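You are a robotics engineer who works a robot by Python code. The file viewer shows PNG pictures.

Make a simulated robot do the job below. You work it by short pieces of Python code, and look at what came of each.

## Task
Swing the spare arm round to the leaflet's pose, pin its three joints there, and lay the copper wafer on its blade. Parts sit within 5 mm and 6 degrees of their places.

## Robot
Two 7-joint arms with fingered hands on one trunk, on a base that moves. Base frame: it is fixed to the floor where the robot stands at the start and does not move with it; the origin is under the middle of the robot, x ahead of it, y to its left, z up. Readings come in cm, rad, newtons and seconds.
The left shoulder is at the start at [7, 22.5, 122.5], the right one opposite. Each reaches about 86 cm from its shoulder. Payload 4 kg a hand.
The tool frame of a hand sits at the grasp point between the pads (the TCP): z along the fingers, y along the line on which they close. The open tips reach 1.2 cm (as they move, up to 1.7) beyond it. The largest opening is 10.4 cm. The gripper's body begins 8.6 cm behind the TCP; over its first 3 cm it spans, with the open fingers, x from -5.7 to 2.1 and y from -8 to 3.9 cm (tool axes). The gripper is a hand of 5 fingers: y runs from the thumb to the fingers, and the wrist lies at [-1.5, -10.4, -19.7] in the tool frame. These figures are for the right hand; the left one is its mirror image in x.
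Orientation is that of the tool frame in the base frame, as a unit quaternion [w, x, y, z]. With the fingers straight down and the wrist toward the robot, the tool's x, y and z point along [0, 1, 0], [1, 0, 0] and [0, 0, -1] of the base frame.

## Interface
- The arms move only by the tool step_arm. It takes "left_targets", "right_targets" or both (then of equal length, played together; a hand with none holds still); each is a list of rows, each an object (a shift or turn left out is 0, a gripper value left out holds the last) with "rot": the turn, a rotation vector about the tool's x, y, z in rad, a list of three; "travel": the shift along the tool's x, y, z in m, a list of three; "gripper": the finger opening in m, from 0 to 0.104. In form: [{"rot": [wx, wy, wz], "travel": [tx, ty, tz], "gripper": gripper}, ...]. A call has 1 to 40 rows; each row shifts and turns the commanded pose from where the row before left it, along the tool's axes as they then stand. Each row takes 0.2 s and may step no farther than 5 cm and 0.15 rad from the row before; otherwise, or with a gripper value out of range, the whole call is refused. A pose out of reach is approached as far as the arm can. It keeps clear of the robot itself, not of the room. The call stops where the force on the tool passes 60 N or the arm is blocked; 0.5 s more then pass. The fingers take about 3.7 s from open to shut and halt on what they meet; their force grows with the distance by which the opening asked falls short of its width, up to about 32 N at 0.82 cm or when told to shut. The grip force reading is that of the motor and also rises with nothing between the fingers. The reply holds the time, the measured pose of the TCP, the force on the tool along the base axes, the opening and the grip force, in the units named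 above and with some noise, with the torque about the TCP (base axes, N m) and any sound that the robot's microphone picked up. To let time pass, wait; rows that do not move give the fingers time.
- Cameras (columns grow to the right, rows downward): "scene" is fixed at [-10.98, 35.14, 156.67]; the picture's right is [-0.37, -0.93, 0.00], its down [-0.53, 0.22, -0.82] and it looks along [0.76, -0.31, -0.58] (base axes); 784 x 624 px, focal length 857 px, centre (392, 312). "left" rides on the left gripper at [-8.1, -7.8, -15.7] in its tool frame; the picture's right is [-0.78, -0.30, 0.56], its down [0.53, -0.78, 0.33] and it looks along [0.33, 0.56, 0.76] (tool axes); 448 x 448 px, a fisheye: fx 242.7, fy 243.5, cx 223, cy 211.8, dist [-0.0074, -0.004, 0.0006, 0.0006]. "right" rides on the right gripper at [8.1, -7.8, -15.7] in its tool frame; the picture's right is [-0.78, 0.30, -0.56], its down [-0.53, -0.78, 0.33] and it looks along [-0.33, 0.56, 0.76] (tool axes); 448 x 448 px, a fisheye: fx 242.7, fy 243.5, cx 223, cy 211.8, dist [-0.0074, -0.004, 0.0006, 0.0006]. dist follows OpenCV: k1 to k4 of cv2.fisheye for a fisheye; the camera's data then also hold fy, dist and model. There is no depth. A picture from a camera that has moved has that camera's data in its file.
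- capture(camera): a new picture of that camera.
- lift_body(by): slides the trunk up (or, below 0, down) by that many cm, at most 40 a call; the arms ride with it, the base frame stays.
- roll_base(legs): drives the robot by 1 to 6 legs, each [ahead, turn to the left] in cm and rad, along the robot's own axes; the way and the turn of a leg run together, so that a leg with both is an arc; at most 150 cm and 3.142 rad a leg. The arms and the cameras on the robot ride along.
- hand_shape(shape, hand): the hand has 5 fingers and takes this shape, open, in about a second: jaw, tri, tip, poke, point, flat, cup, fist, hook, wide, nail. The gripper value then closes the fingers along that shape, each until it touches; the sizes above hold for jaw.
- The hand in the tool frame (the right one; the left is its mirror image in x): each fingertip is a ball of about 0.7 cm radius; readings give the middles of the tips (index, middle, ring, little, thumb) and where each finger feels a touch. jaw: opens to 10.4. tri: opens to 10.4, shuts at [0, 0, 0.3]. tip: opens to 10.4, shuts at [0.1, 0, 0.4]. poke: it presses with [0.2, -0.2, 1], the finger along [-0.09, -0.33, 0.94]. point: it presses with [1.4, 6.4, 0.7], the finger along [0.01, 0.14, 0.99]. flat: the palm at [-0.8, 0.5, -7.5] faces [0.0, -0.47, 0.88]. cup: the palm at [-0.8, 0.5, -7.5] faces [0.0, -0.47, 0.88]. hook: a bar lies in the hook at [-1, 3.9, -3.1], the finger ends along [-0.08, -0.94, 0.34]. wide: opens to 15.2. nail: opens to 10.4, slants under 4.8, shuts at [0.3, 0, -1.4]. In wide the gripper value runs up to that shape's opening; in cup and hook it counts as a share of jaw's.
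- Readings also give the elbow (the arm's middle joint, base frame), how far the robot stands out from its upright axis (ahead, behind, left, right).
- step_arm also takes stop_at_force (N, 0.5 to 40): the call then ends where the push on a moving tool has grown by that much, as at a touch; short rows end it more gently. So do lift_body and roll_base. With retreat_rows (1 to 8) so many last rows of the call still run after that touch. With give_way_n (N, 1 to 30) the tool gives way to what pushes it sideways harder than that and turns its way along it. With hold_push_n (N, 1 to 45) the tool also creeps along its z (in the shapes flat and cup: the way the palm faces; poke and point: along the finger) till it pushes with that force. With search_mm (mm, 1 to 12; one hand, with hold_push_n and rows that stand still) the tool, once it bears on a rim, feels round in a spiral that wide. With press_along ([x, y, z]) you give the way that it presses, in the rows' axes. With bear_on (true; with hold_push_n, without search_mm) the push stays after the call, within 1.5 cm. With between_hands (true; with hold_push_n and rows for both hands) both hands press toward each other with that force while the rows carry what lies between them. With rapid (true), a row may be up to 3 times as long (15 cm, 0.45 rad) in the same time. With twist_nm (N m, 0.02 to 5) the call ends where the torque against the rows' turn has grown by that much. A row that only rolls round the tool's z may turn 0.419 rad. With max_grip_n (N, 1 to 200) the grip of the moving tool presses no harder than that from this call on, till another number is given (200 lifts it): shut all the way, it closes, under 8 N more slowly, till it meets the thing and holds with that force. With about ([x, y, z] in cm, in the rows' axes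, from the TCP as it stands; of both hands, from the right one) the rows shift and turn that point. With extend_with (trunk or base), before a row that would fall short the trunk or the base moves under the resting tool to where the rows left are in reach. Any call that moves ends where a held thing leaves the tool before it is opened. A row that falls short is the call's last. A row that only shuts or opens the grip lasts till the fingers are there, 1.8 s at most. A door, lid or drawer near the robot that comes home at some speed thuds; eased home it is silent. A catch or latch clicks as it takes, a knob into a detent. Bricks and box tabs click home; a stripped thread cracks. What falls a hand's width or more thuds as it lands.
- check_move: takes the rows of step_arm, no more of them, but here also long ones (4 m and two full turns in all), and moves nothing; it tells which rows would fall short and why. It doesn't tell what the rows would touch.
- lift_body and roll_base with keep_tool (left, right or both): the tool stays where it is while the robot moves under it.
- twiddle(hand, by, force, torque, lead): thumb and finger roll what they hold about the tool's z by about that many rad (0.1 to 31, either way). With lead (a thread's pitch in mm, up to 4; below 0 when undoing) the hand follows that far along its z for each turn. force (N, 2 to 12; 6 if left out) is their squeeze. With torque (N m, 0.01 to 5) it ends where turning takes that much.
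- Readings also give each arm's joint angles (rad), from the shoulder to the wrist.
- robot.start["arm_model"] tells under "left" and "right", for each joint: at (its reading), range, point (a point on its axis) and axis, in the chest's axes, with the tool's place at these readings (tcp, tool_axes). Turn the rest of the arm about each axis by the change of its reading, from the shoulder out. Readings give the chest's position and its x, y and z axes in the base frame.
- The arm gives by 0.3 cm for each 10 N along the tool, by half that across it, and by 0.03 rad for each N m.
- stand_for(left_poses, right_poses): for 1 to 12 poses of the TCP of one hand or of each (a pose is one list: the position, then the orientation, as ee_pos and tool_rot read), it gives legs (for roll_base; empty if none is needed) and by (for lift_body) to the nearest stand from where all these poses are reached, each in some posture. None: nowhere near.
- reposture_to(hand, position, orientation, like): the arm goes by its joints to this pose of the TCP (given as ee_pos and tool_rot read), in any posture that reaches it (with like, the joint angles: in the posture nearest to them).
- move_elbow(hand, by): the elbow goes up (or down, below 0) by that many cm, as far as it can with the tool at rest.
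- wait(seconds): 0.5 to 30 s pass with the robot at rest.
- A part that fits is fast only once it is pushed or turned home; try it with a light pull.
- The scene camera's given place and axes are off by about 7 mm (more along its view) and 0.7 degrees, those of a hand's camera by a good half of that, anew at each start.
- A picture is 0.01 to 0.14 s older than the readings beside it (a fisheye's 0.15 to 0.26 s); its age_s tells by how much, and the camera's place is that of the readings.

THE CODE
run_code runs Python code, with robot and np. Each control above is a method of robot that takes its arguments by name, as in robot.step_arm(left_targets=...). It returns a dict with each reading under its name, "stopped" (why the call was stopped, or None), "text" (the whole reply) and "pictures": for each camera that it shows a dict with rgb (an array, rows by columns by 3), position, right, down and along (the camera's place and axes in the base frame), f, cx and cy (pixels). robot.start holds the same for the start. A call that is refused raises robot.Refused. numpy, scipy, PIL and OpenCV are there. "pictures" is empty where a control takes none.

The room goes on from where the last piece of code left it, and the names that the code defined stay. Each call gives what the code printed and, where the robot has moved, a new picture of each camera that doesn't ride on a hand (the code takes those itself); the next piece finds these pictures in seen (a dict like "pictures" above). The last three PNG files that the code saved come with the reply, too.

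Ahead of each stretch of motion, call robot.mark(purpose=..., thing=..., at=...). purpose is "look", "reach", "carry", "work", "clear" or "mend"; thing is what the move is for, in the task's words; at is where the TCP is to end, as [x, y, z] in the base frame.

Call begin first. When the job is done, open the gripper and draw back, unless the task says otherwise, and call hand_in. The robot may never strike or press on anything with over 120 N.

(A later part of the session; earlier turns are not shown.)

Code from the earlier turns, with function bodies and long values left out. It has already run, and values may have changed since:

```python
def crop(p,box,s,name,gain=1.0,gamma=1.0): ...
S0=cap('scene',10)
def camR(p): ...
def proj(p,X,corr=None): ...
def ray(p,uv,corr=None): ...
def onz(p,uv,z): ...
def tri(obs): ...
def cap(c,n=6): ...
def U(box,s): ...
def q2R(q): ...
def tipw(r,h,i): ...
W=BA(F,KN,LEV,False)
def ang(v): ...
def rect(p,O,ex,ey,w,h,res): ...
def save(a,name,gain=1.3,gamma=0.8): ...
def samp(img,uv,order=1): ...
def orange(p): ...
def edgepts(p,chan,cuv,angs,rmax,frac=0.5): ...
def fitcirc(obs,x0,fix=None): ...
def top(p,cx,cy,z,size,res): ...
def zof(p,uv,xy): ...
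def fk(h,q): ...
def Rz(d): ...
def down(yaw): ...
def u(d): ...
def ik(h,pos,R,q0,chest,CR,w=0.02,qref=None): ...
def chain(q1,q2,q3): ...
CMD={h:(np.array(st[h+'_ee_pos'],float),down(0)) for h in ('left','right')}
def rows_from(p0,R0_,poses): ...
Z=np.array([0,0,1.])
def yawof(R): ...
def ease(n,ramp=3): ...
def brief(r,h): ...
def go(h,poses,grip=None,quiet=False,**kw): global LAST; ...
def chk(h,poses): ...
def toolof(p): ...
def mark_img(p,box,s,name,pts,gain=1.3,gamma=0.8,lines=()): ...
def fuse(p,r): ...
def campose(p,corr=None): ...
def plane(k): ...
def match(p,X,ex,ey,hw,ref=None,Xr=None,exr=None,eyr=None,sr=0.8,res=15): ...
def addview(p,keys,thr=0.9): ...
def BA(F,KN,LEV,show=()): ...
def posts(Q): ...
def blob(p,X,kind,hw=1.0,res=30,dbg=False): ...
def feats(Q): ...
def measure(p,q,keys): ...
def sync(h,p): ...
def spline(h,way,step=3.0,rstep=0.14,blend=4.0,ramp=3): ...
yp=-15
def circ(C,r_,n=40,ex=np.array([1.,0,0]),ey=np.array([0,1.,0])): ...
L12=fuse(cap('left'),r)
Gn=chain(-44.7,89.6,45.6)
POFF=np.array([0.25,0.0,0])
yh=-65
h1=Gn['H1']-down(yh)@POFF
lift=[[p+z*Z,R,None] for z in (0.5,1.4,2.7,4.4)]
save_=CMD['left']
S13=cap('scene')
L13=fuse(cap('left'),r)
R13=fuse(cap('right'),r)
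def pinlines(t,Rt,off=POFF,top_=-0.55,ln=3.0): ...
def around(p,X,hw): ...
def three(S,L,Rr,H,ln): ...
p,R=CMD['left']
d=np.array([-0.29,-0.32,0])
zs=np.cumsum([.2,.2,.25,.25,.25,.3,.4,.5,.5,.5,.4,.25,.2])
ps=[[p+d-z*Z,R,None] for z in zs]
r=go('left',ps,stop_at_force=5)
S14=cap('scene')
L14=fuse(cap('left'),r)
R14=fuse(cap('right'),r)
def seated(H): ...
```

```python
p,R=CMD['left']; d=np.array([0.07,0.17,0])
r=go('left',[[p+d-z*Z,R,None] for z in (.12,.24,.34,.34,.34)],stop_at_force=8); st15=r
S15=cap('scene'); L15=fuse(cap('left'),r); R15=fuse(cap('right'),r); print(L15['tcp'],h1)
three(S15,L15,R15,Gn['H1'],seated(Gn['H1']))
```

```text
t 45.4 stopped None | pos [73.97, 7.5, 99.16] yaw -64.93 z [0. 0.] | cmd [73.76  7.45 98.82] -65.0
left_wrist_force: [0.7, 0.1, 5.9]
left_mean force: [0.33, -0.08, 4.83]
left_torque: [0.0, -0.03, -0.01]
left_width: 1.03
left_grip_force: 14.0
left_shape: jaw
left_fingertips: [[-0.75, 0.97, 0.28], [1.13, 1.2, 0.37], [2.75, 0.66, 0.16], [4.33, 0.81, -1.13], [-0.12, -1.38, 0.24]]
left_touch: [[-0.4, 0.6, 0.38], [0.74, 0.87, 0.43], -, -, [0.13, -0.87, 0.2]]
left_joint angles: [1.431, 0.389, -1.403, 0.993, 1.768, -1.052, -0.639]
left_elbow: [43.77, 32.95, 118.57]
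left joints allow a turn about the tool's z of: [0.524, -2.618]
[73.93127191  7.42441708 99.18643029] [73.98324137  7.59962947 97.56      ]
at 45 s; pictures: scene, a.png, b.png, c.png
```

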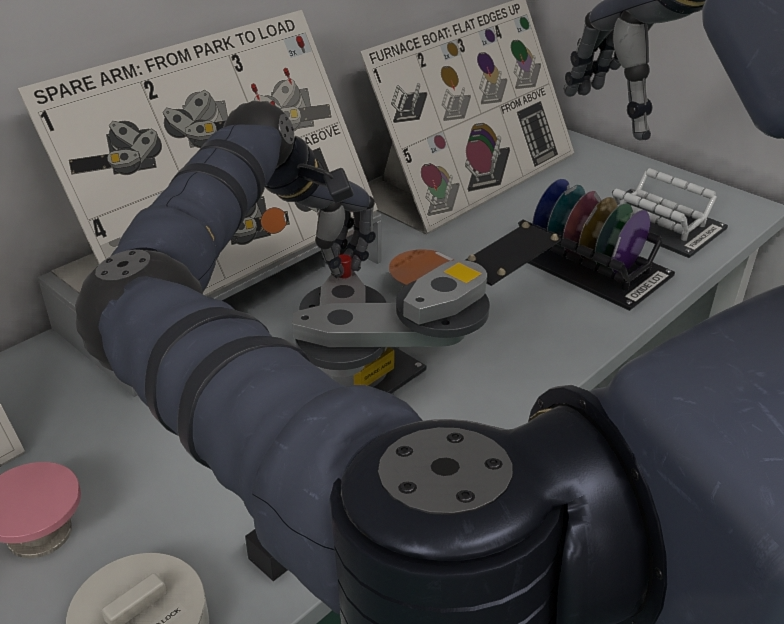

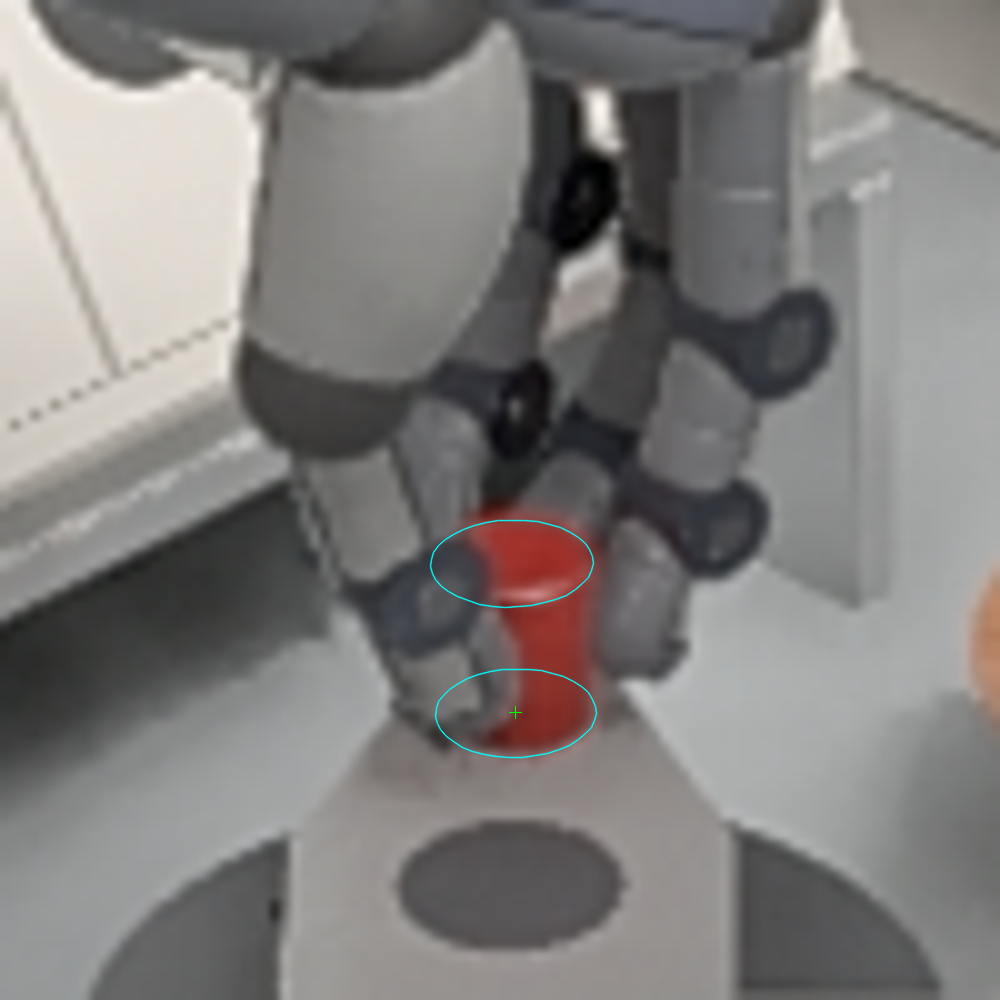

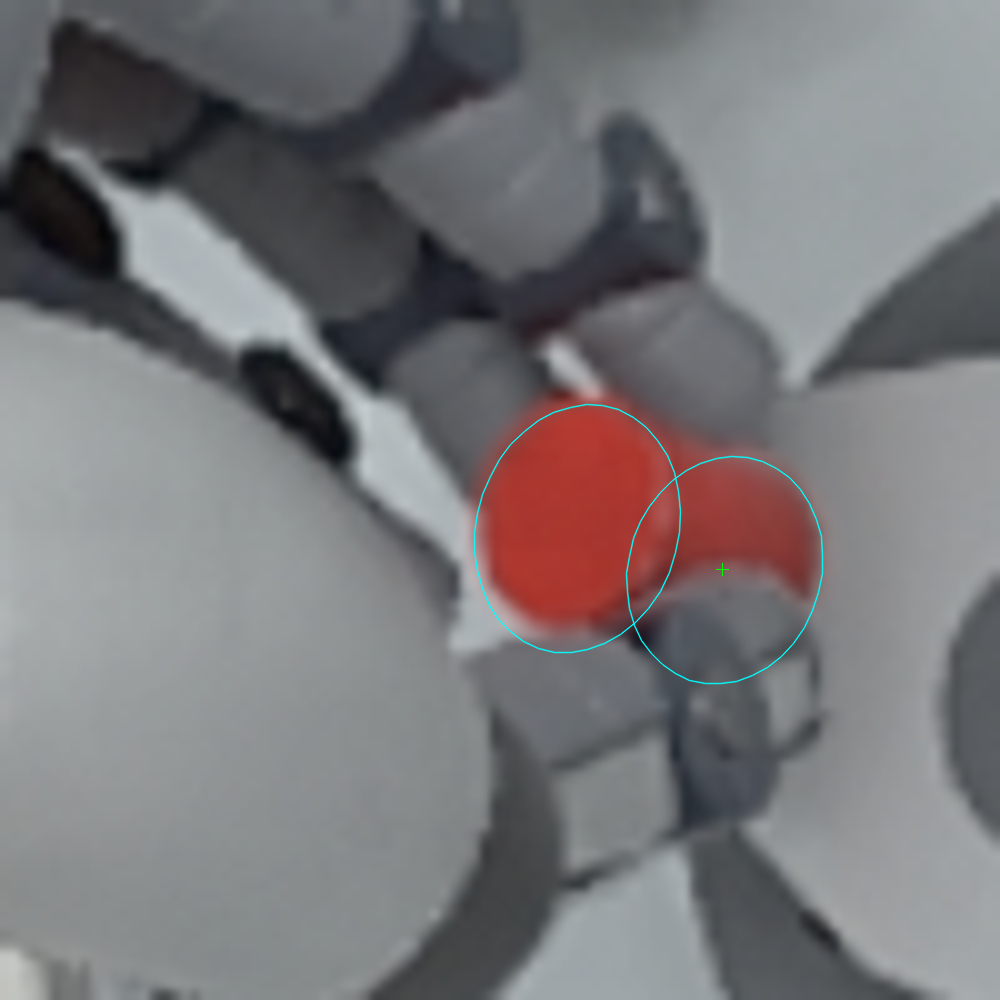

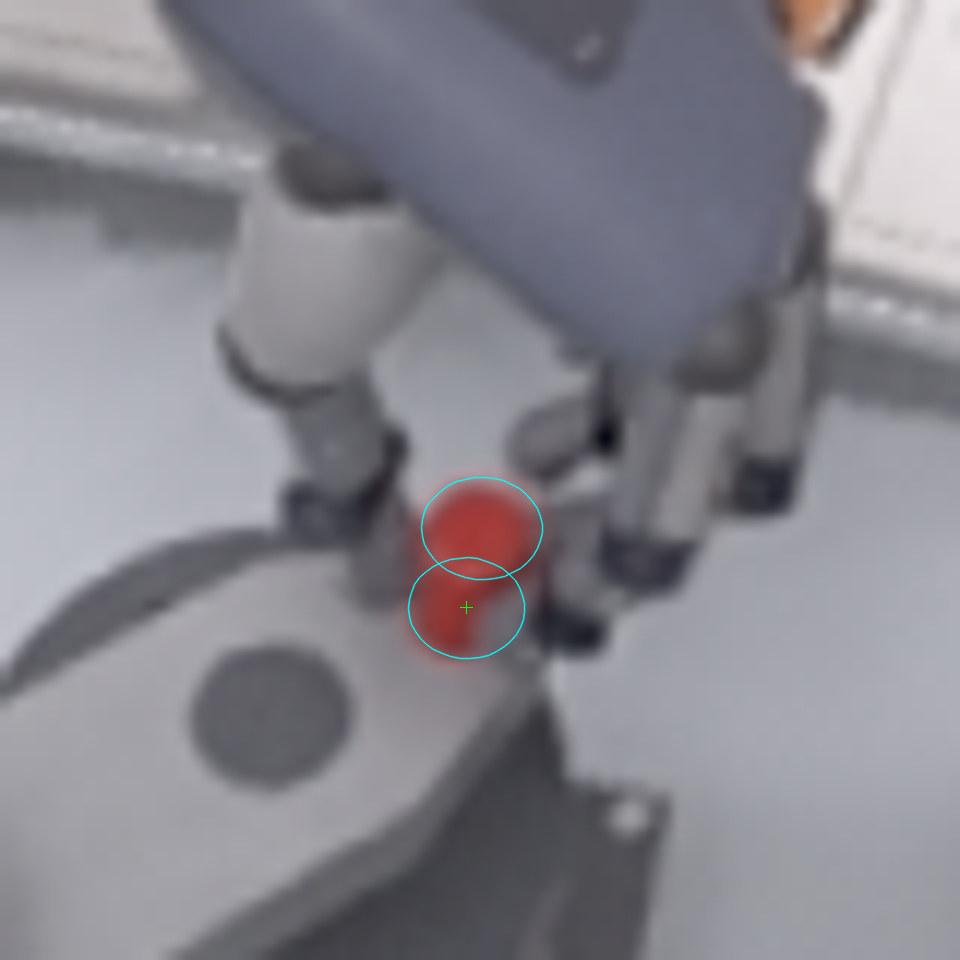

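```python
def fetch(k,zup):
    gp=W[k]+np.array([-0.36,-0.27,-0.6]); p,R=CMD['left']
    ps=spline('left',[(np.r_[p[:2],zup],yawof(R),2.5),(np.r_[gp[:2],zup],yp,6),(gp,yp)],step=3.4,ramp=3)
    ps+=[ps[-1]]
    chk('left',ps)
    robot.mark(purpose='clear',thing='pin',at=p.tolist())
    r=go('left',[[p,R,4.6]],quiet=True)
    robot.mark(purpose='reach',thing='pin',at=gp.tolist())
    r=go('left',ps); L=fuse(cap('left'),r)
    e=L['Rt'].T@(W[k]-L['tcp']); print('pin top in tool',e.round(2))
    return r,L,e
r,L16,e=fetch('pinB',105.5)
S16=cap('scene'); R16=fuse(cap('right'),r)
if not r['stopped'] and np.abs(e-[.25,0,-.55]).max()<0.25:
    p,R=CMD['left']; r=go('left',[[p,R,0.3]]*3,max_grip_n=14)
L17=fuse(cap('left'),r); print(L17['tcp'])
mark_img(L17,(170,200,300,320),8,'a.png',[W['pinB']],lines=[circ(W['pinB'],1),circ(W['pinB']-2.2*Z,1)])
mark_img(S16,around(S16,Gn['H1']+Z,30),16,'b.png',[],1.5,.7,lines=seated(Gn['H1']))
mark_img(S0,around(S0,W['pinA']-Z,30),16,'c.png',[],1.5,.7,lines=seated(W['pinA']-2.2*Z))
qn,on=measure(S16,(-45,90,45),['p0','p1','p2','p3','Y','J3','J1','J2'])
```

```text
19 every row is in reach
t 51.8 stopped None | pos [46.79, 20.86, 90.29] yaw -15.37 z [-0.006 -0.002] | cmd [46.57 20.67 90.35] -15.0
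left_wrist_force: [0.8, 0.1, 0.6]
left_torque: [0.0, 0.03, 0.01]
left_width: 4.57
left_grip_force: 0.0
left_shape: jaw
left_fingertips: [[-0.55, 3.0, 0.33], [1.08, 2.96, 0.34], [2.83, 3.19, 0.01], [4.2, 3.33, -1.21], [-0.03, -3.13, 0.32]]
left_joint angles: [1.258, 1.213, -1.747, 2.391, 0.532, -1.033, 1.21]
left_elbow: [25.68, 52.73, 118.14]
left joints allow a turn about the tool's z of: [4.014, -1.745]
pin top in tool [ 0.21  0.04 -0.52]
t 53.9 stopped None | pos [46.8, 20.86, 90.34] yaw -15.28 z [-0.006 -0.002] | cmd [46.57 20.67 90.35] -15.0
left_wrist_force: [0.2, 1.5, 0.0]
left_mean force: [0.03, -0.05, 0.28]
left_torque: [-0.01, -0.04, 0.0]
left_width: 1.15
left_grip_force: 10.2
left_shape: jaw
left_fingertips: [[-0.64, 1.27, 0.39], [1.09, 1.26, 0.44], [2.84, 0.71, -0.03], [4.32, 0.91, -1.16], [-0.08, -1.38, 0.28]]
left_touch: [[-0.28, 0.79, 0.42], [0.78, 0.78, 0.4], -, -, [0.15, -0.81, 0.27]]
left_joint angles: [1.258, 1.213, -1.745, 2.391, 0.534, -1.033, 1.208]
left_elbow: [25.68, 52.73, 118.14]
left joints allow a turn about the tool's z of: [4.014, -1.745]
[46.83263509 20.75039548 90.4721146 ]
  p0 [ 57.81  -5.2  105.02] [ 0.02 -0.02] 1.12
  p1 [ 61.55  -3.35 105.02] [-0.    0.07] 1.31
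  p2 [ 62.27 -14.41 105.02] [0.13 0.04] 1.17
  p3 [ 66.   -12.62 105.02] [0.1  0.07] 1.21
  Y [ 57.86  -0.45 105.96] [ 0.   -0.02] 3.2
  J3 [ 56.52   2.34 105.96] [-0.02 -0.04] 2.79
  J1 [70.63  8.97 97.56] [-0.   -0.01] 2.78
  J2 [ 60.26  12.67 101.76] [-0.03 -0.05] 2.79
scene q [-44.8   89.62  45.77] rms 0.015
at 54 s; pictures: scene, a.png, b.png, c.png
```

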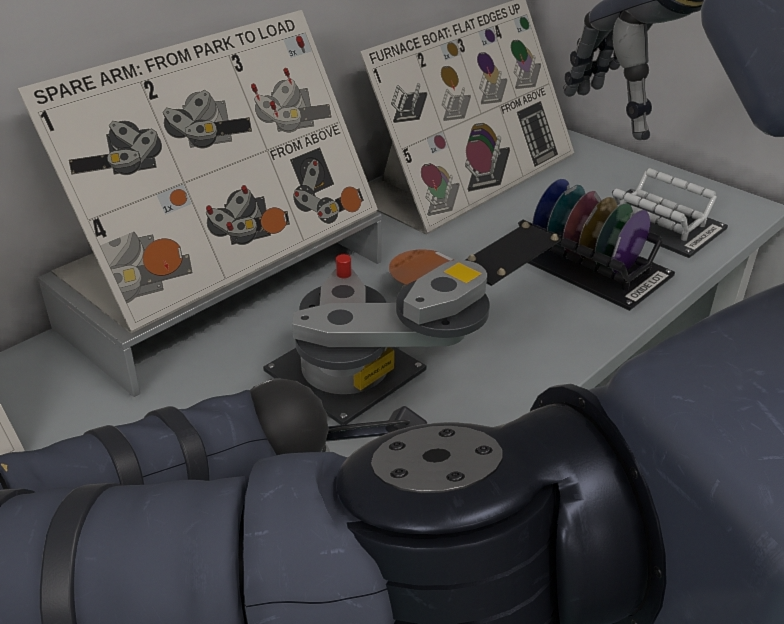

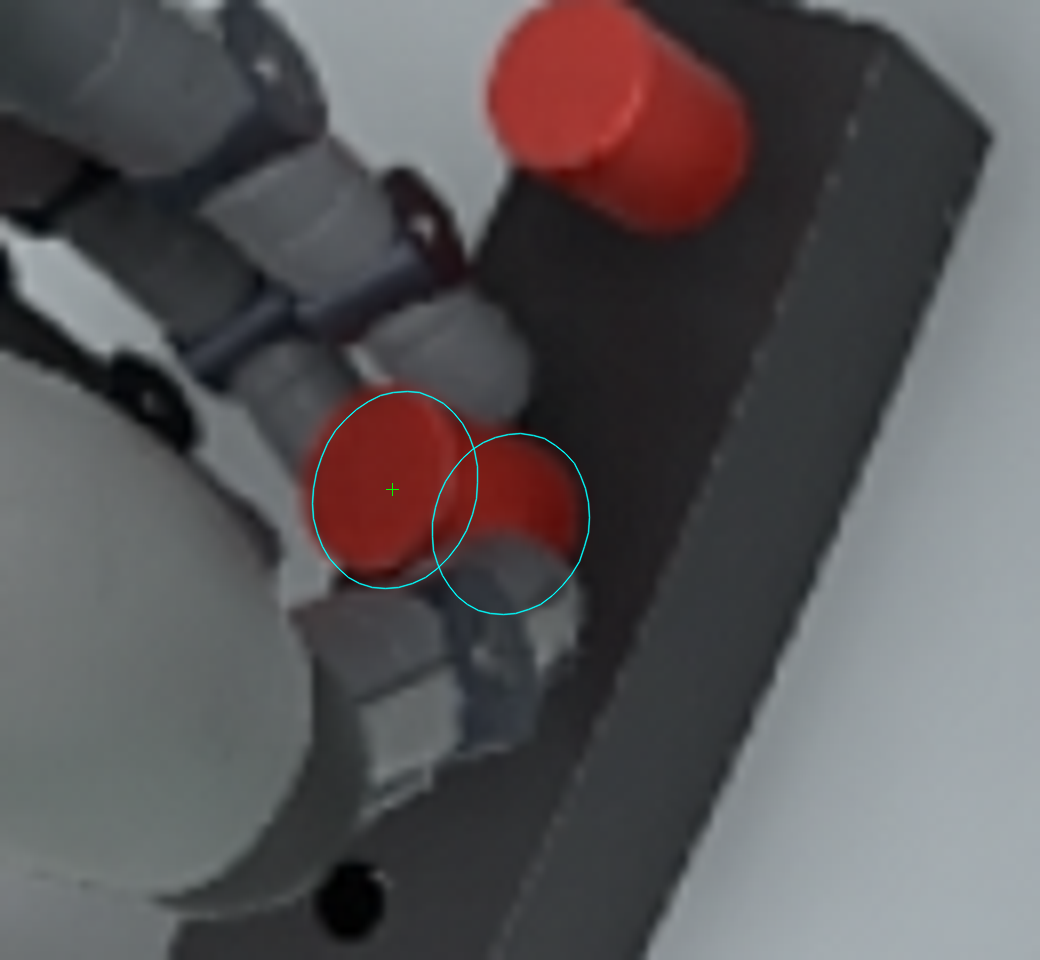

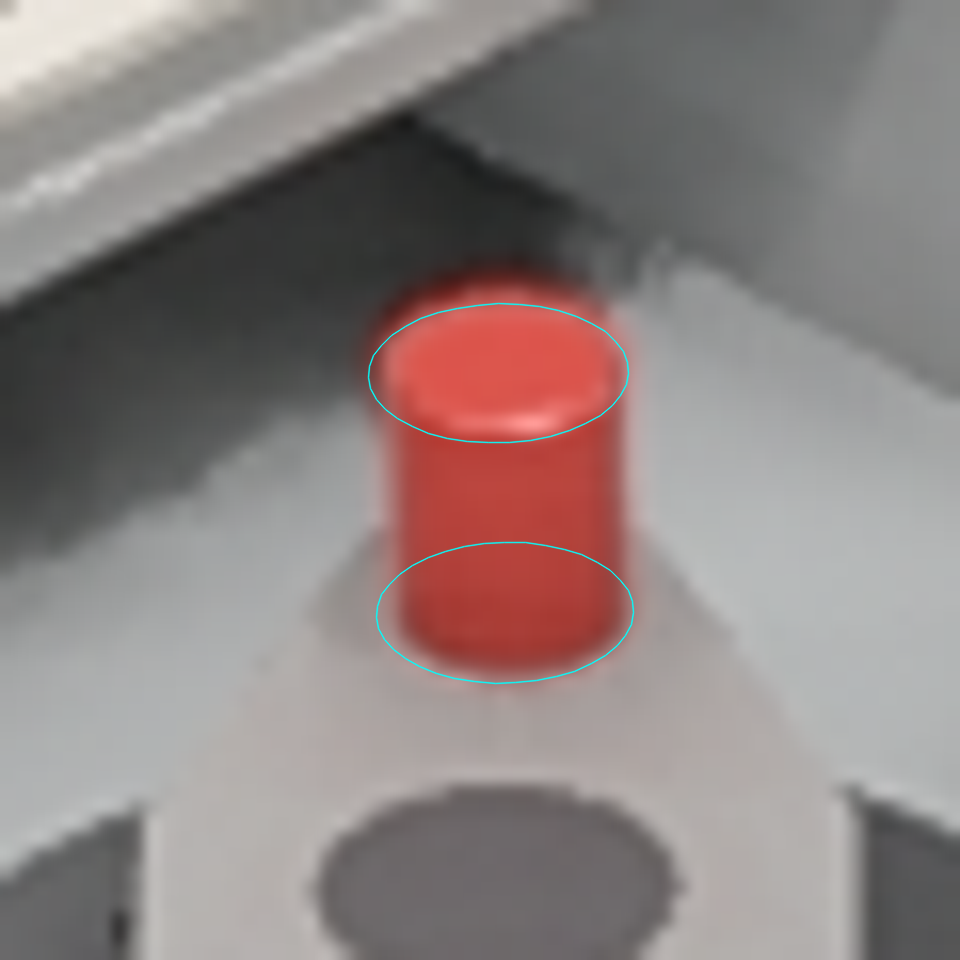

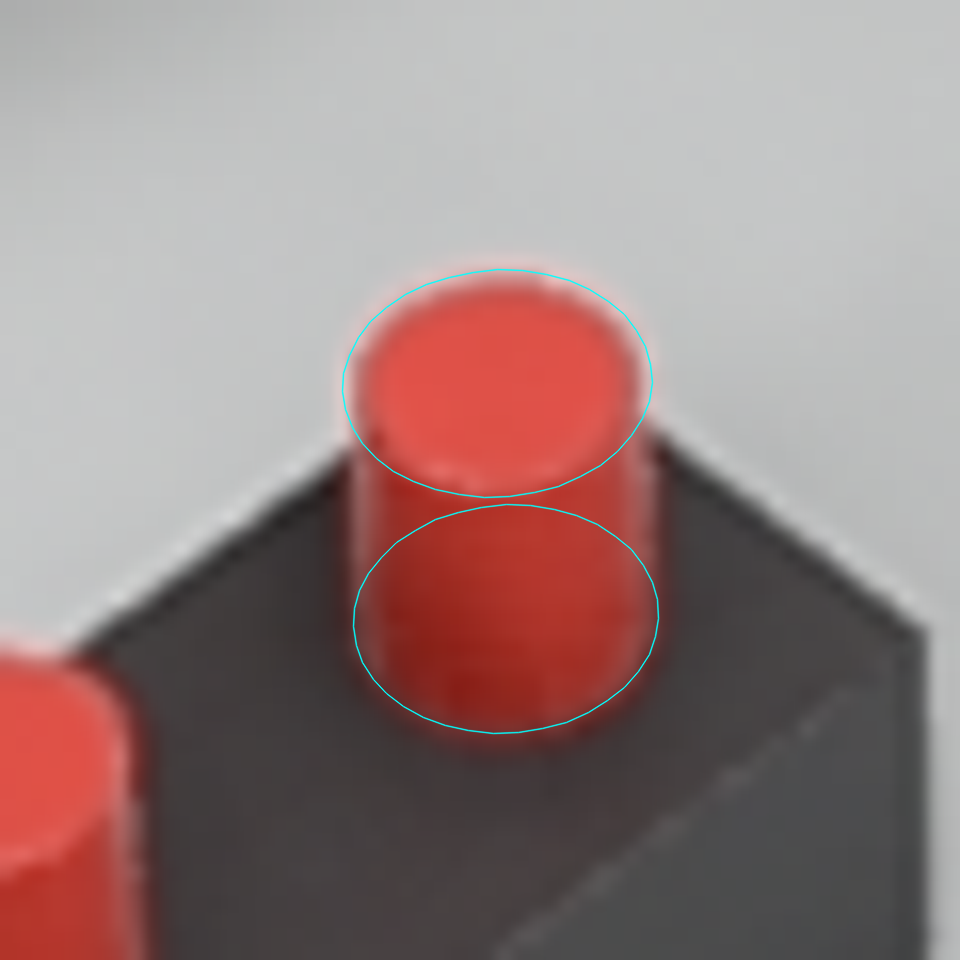

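```python
def carry(H,off):
    p,R=CMD['left']; h=H+off
    robot.mark(purpose='carry',thing='pin',at=(h+1.65*Z).tolist())
    lift=[[p+z*Z,R,None] for z in (0.5,1.4,2.7,4.4)]
    save_=CMD['left']; CMD['left']=(lift[-1][0],R); zt=H[2]+8.0
    ps=spline('left',[(np.r_[p[:2],zt],-35,5),(np.r_[h[:2],zt],yh,3),(h+5.8*Z,yh)],step=3.4,ramp=2.5)
    CMD['left']=save_; ps=lift+ps[1:]+[ps[-1]]*2
    chk('left',ps)
    r=go('left',ps)
    S=cap('scene'); L=fuse(cap('left'),r); Rr=fuse(cap('right'),r); print(L['tcp'].round(2),(L['tcp']-H).round(2))
    three(S,L,Rr,H,pinlines(H-down(yh)@POFF+5.65*Z,down(yh)))
    return r,S,L,Rr
r,S18,L18,R18=carry(Gn['H2'],np.array([-.42,-.37,0]))
```

```text
17 every row is in reach
t 57.5 stopped None | pos [61.18, 15.85, 107.77] yaw -64.93 z [-0.     0.002] | cmd [ 61.15  15.87 107.56] -65.0
left_wrist_force: [0.2, -0.2, 0.1]
left_mean force: [-0.2, 0.18, -0.21]
left_torque: [0.0, 0.01, 0.04]
left_width: 1.12
left_grip_force: 10.0
left_shape: jaw
left_fingertips: [[-0.64, 1.27, 0.39], [1.04, 1.18, 0.37], [2.84, 0.71, -0.03], [4.32, 0.91, -1.16], [-0.07, -1.45, 0.3]]
left_touch: [[-0.34, 0.8, 0.42], [0.79, 0.79, 0.41], -, -, [0.11, -0.95, 0.3]]
left_joint angles: [1.597, 0.885, -1.452, 1.691, 1.819, -1.098, -0.361]
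left_elbow: [35.54, 47.14, 123.16]
left joints allow a turn about the tool's z of: [2.443, -3.491]
[ 61.15  15.81 107.73] [-0.42 -0.43  5.97]
at 58 s; pictures: scene, a.png, b.png, c.png
```

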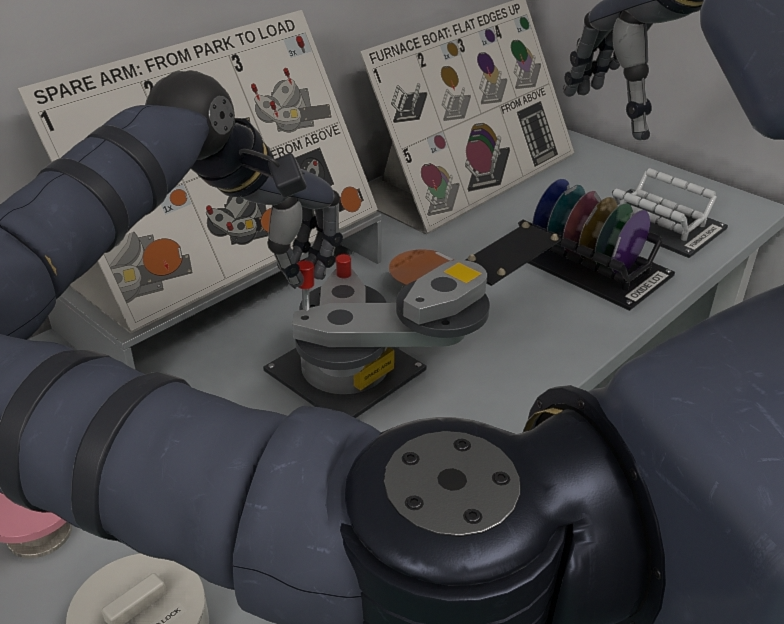

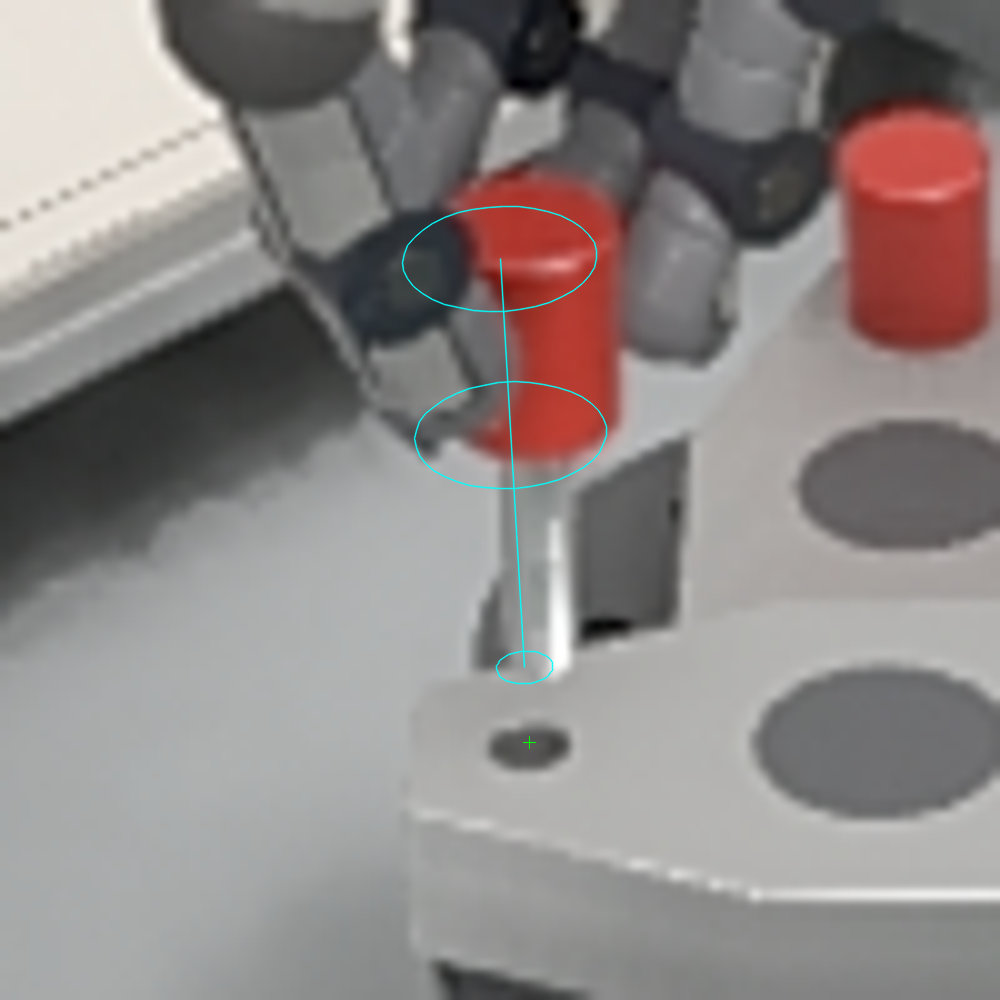

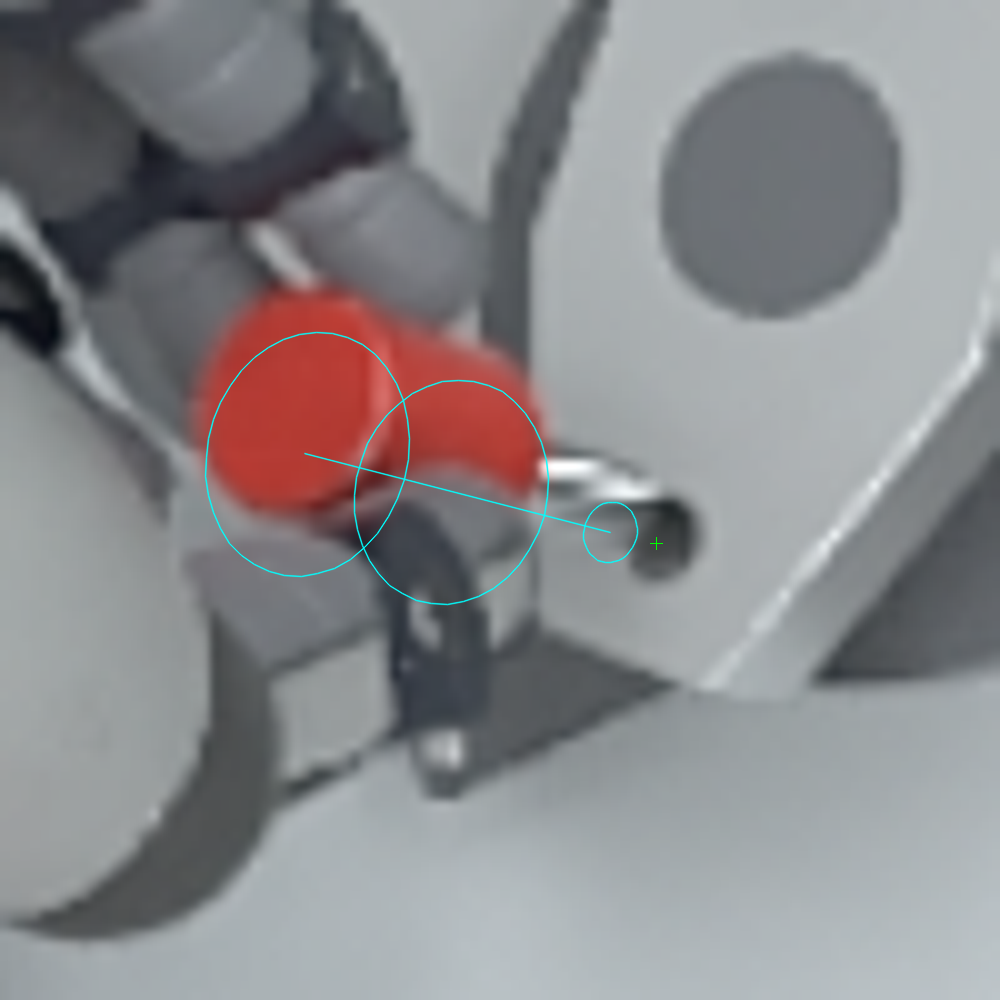

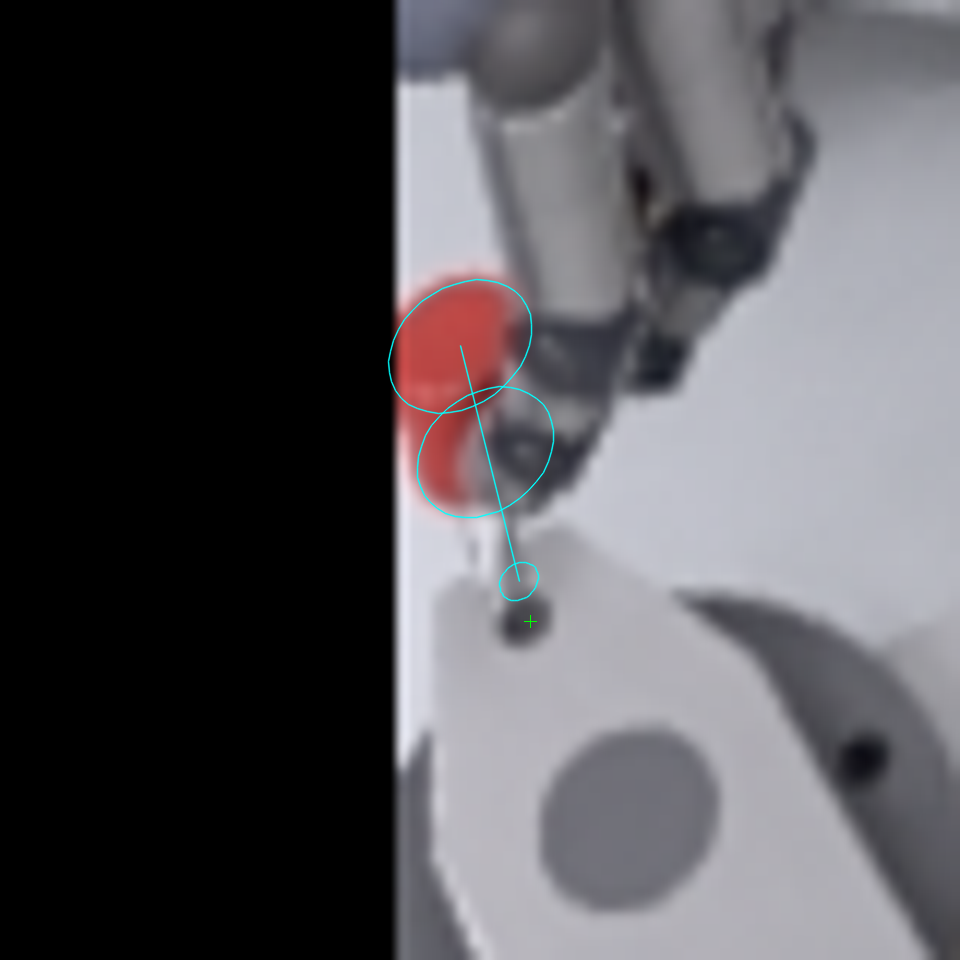

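```python
def insert(H,d,gap):
    p,R=CMD['left']; d=np.array(d)
    zs=np.cumsum([.2,.2,.25,.25,.25,.3,.4,.5,.5,.5,.4,.25,.2,.15,.1,0,0])+(gap-5.6)
    ps=[[p+d-z*Z,R,None] for z in zs]
    robot.mark(purpose='work',thing='pin',at=ps[-1][0].tolist())
    r=go('left',ps,stop_at_force=7)
    S=cap('scene'); L=fuse(cap('left'),r); Rr=fuse(cap('right'),r); print((L['tcp']-H).round(2))
    three(S,L,Rr,H,seated(H)); return r,S,L,Rr
def seated(H): return [circ(H,.95),circ(H+2.33*Z,.95)]
r,S19,L19,R19=insert(Gn['H2'],[.2,.22,0],5.95)
```

```text
t 61.1 stopped stopped in row 15 (left hand): the force on the tool changed by as much as was asked; the commanded pose now lies on the row's line, as far along as the tool got | pos [61.54, 16.11, 103.26] yaw -64.82 z [0.002 0.002] | cmd [ 61.54  16.11 103.26] -64.82
left_wrist_force: [-2.1, 1.0, 2.5]
left_torque: [0.02, -0.01, -0.01]
left_width: 1.29
left_grip_force: 14.2
left_shape: jaw
left_fingertips: [[-0.57, 1.07, 0.35], [1.05, 1.17, 0.36], [2.84, 0.71, -0.03], [4.32, 0.91, -1.16], [0.0, -1.42, 0.22]]
left_touch: [[-0.37, 0.8, 0.31], [0.85, 0.84, 0.4], -, -, [0.16, -0.97, 0.23]]
left_joint angles: [1.51, 0.888, -1.466, 1.688, 1.77, -1.03, -0.393]
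left_elbow: [35.27, 46.76, 121.16]
left joints allow a turn about the tool's z of: [2.618, -3.316]
stopped in row 15 (left hand): the force on the tool changed by as much as was asked; the commanded pose now lies on the row's line, as far along as the tool got
[-0.09 -0.14  1.62]
at 61 s; pictures: scene, a.png, b.png, c.png
```

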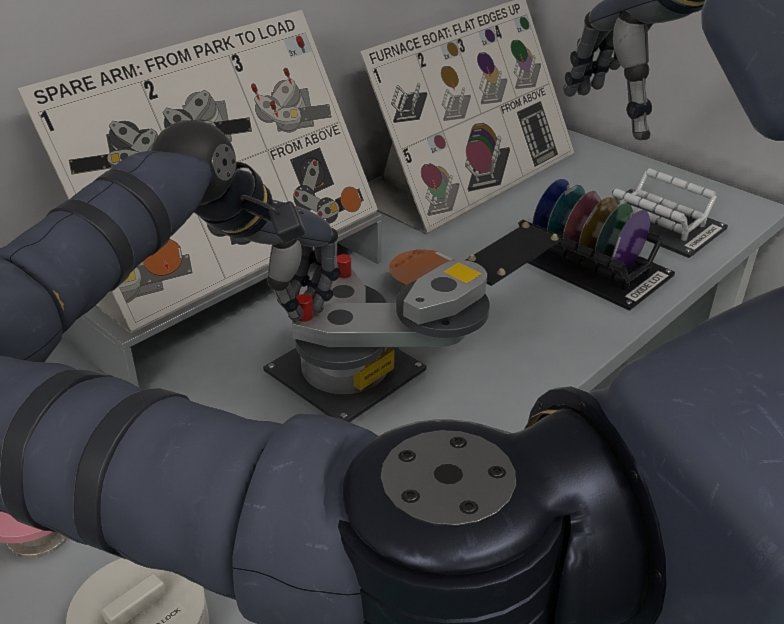

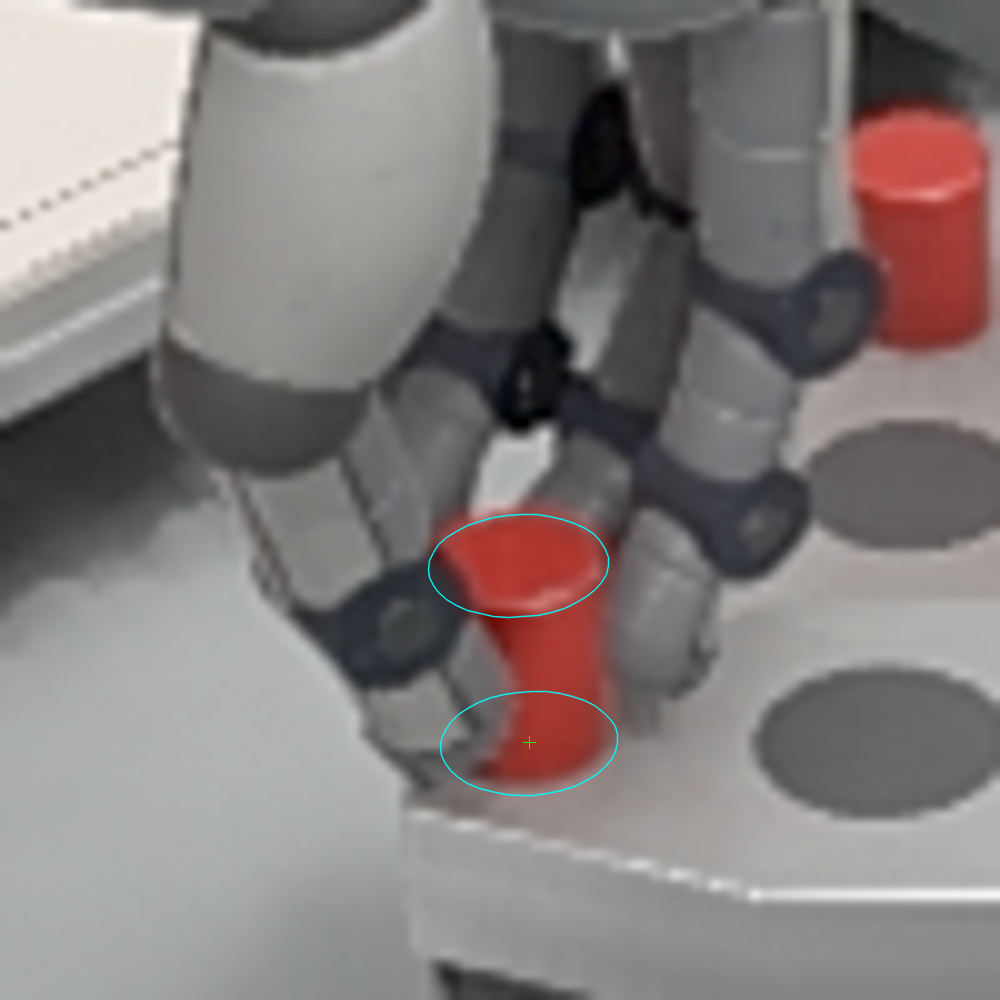

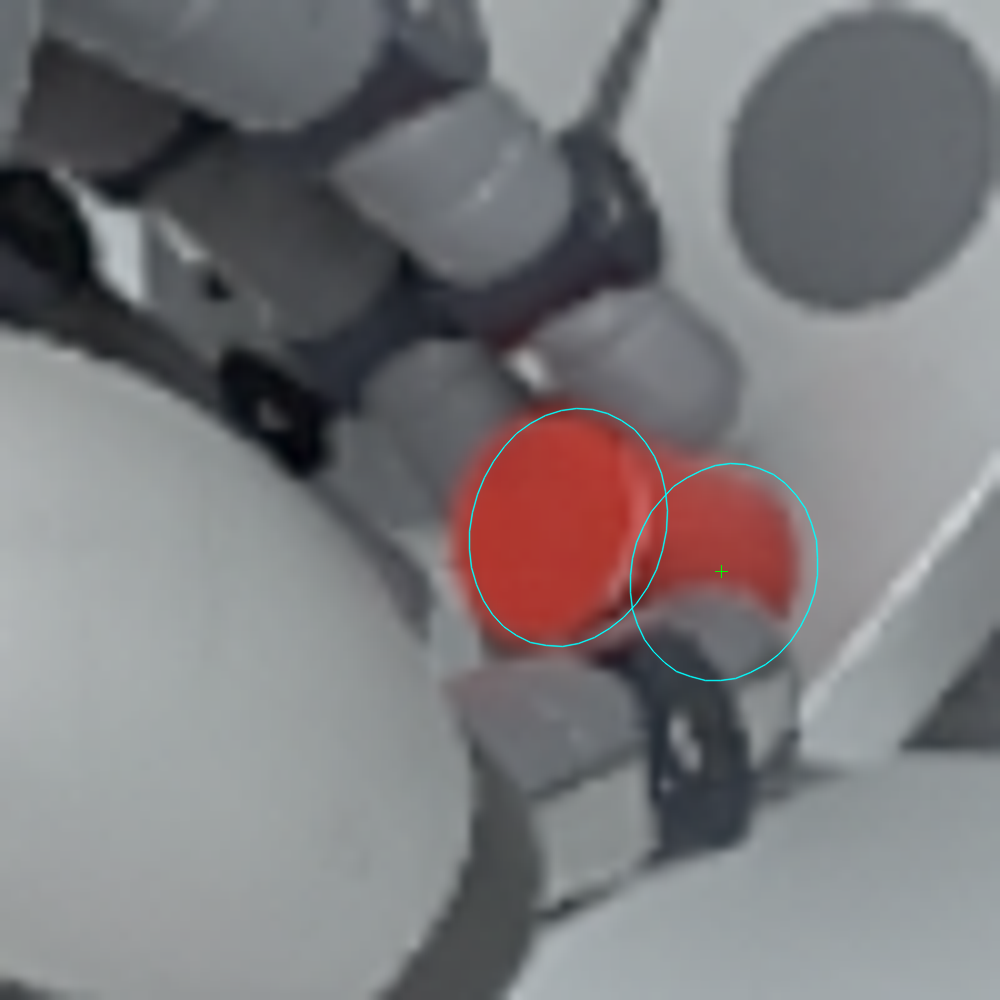

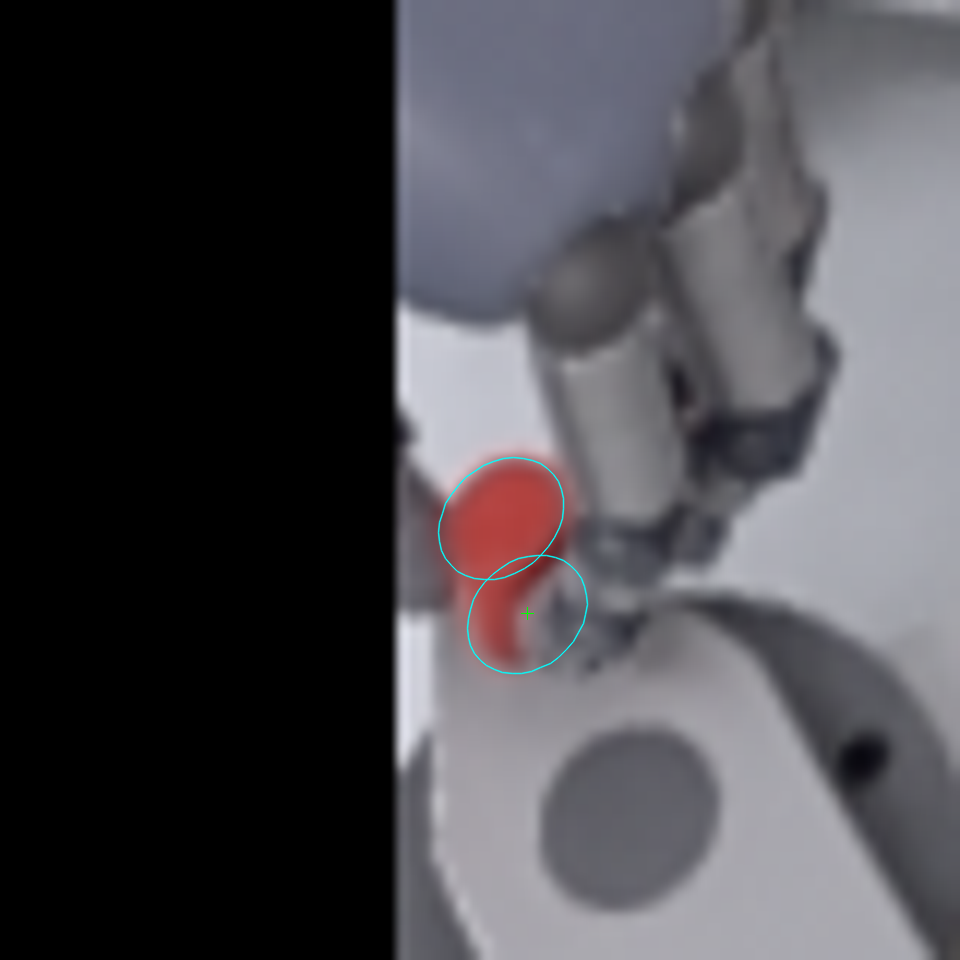

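```python
CMD['left']=(np.array([61.35,16.09,103.3]),down(yh))
r,L20,e=fetch('pinA',106.8)
S20=cap('scene'); R20=fuse(cap('right'),r)
if not r['stopped'] and np.abs(e-[.25,0,-.55]).max()<0.25:
    p,R=CMD['left']; r=go('left',[[p,R,0.3]]*3,max_grip_n=14)
L21=fuse(cap('left'),r); print(L21['tcp'])
mark_img(L21,(170,200,300,320),8,'a.png',[W['pinA']],lines=[circ(W['pinA'],1),circ(W['pinA']-2.2*Z,1)])
mark_img(S20,(280,245,365,330),12,'b.png',[],1.5,.7,lines=seated(Gn['H1'])+seated(Gn['H2']))
qn,on=measure(S20,(-45,90,45),['p0','p1','p2','p3','Y','J3','J1','J2'])
```

```text
15 every row is in reach
t 65.9 stopped None | pos [48.76, 16.82, 90.11] yaw -15.21 z [-0.001  0.002] | cmd [48.47 16.62 90.36] -15.0
left_wrist_force: [0.4, -0.6, 0.0]
left_torque: [-0.01, -0.01, -0.02]
left_width: 4.62
left_grip_force: 0.0
left_shape: jaw
left_fingertips: [[-0.63, 3.1, 0.38], [1.08, 2.96, 0.33], [2.74, 3.09, 0.04], [4.25, 3.27, -1.23], [0.02, -3.09, 0.19]]
left_joint angles: [1.302, 1.04, -1.768, 2.337, 0.539, -1.119, 1.299]
left_elbow: [31.1, 50.14, 117.29]
left joints allow a turn about the tool's z of: [4.014, -1.745]
pin top in tool [ 0.14  0.14 -0.75]
t 68.4 stopped None | pos [48.74, 16.82, 90.12] yaw -15.21 z [-0.001  0.002] | cmd [48.47 16.62 90.36] -15.0
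left_wrist_force: [-0.6, -0.1, -0.5]
left_mean force: [0.14, -0.02, 0.1]
left_torque: [-0.03, 0.04, -0.02]
left_width: 1.23
left_grip_force: 14.0
left_shape: jaw
left_fingertips: [[-0.59, 1.15, 0.45], [1.22, 1.26, 0.21], [2.81, 0.7, -0.02], [4.33, 0.78, -1.14], [-0.04, -1.44, 0.19]]
left_touch: [[-0.31, 0.92, 0.42], [0.85, 0.82, 0.28], -, -, [0.15, -0.9, 0.19]]
left_joint angles: [1.302, 1.042, -1.768, 2.337, 0.539, -1.119, 1.299]
left_elbow: [31.1, 50.14, 117.29]
left joints allow a turn about the tool's z of: [4.014, -1.745]
[48.6340122  16.79045865 90.2173795 ]
  p0 [ 57.79  -5.19 105.02] [-0.01 -0.01] 1.12
  p1 [ 61.53  -3.34 105.02] [-0.03  0.08] 1.32
  p2 [ 62.23 -14.4  105.02] [0.09 0.05] 1.19
  p3 [ 65.99 -12.63 105.02] [0.09 0.06] 1.2
  Y [ 57.85  -0.44 105.96] [-0.01 -0.01] 3.19
  J3 [ 56.51   2.35 105.96] [-0.03 -0.03] 2.79
  J1 [70.63  8.97 97.56] [-0.   -0.01] 2.78
  J2 [ 60.26  12.68 101.76] [-0.03 -0.05] 2.78
scene q [-44.82  89.57  45.8 ] rms 0.018
at 68 s; pictures: scene, a.png, b.png
```

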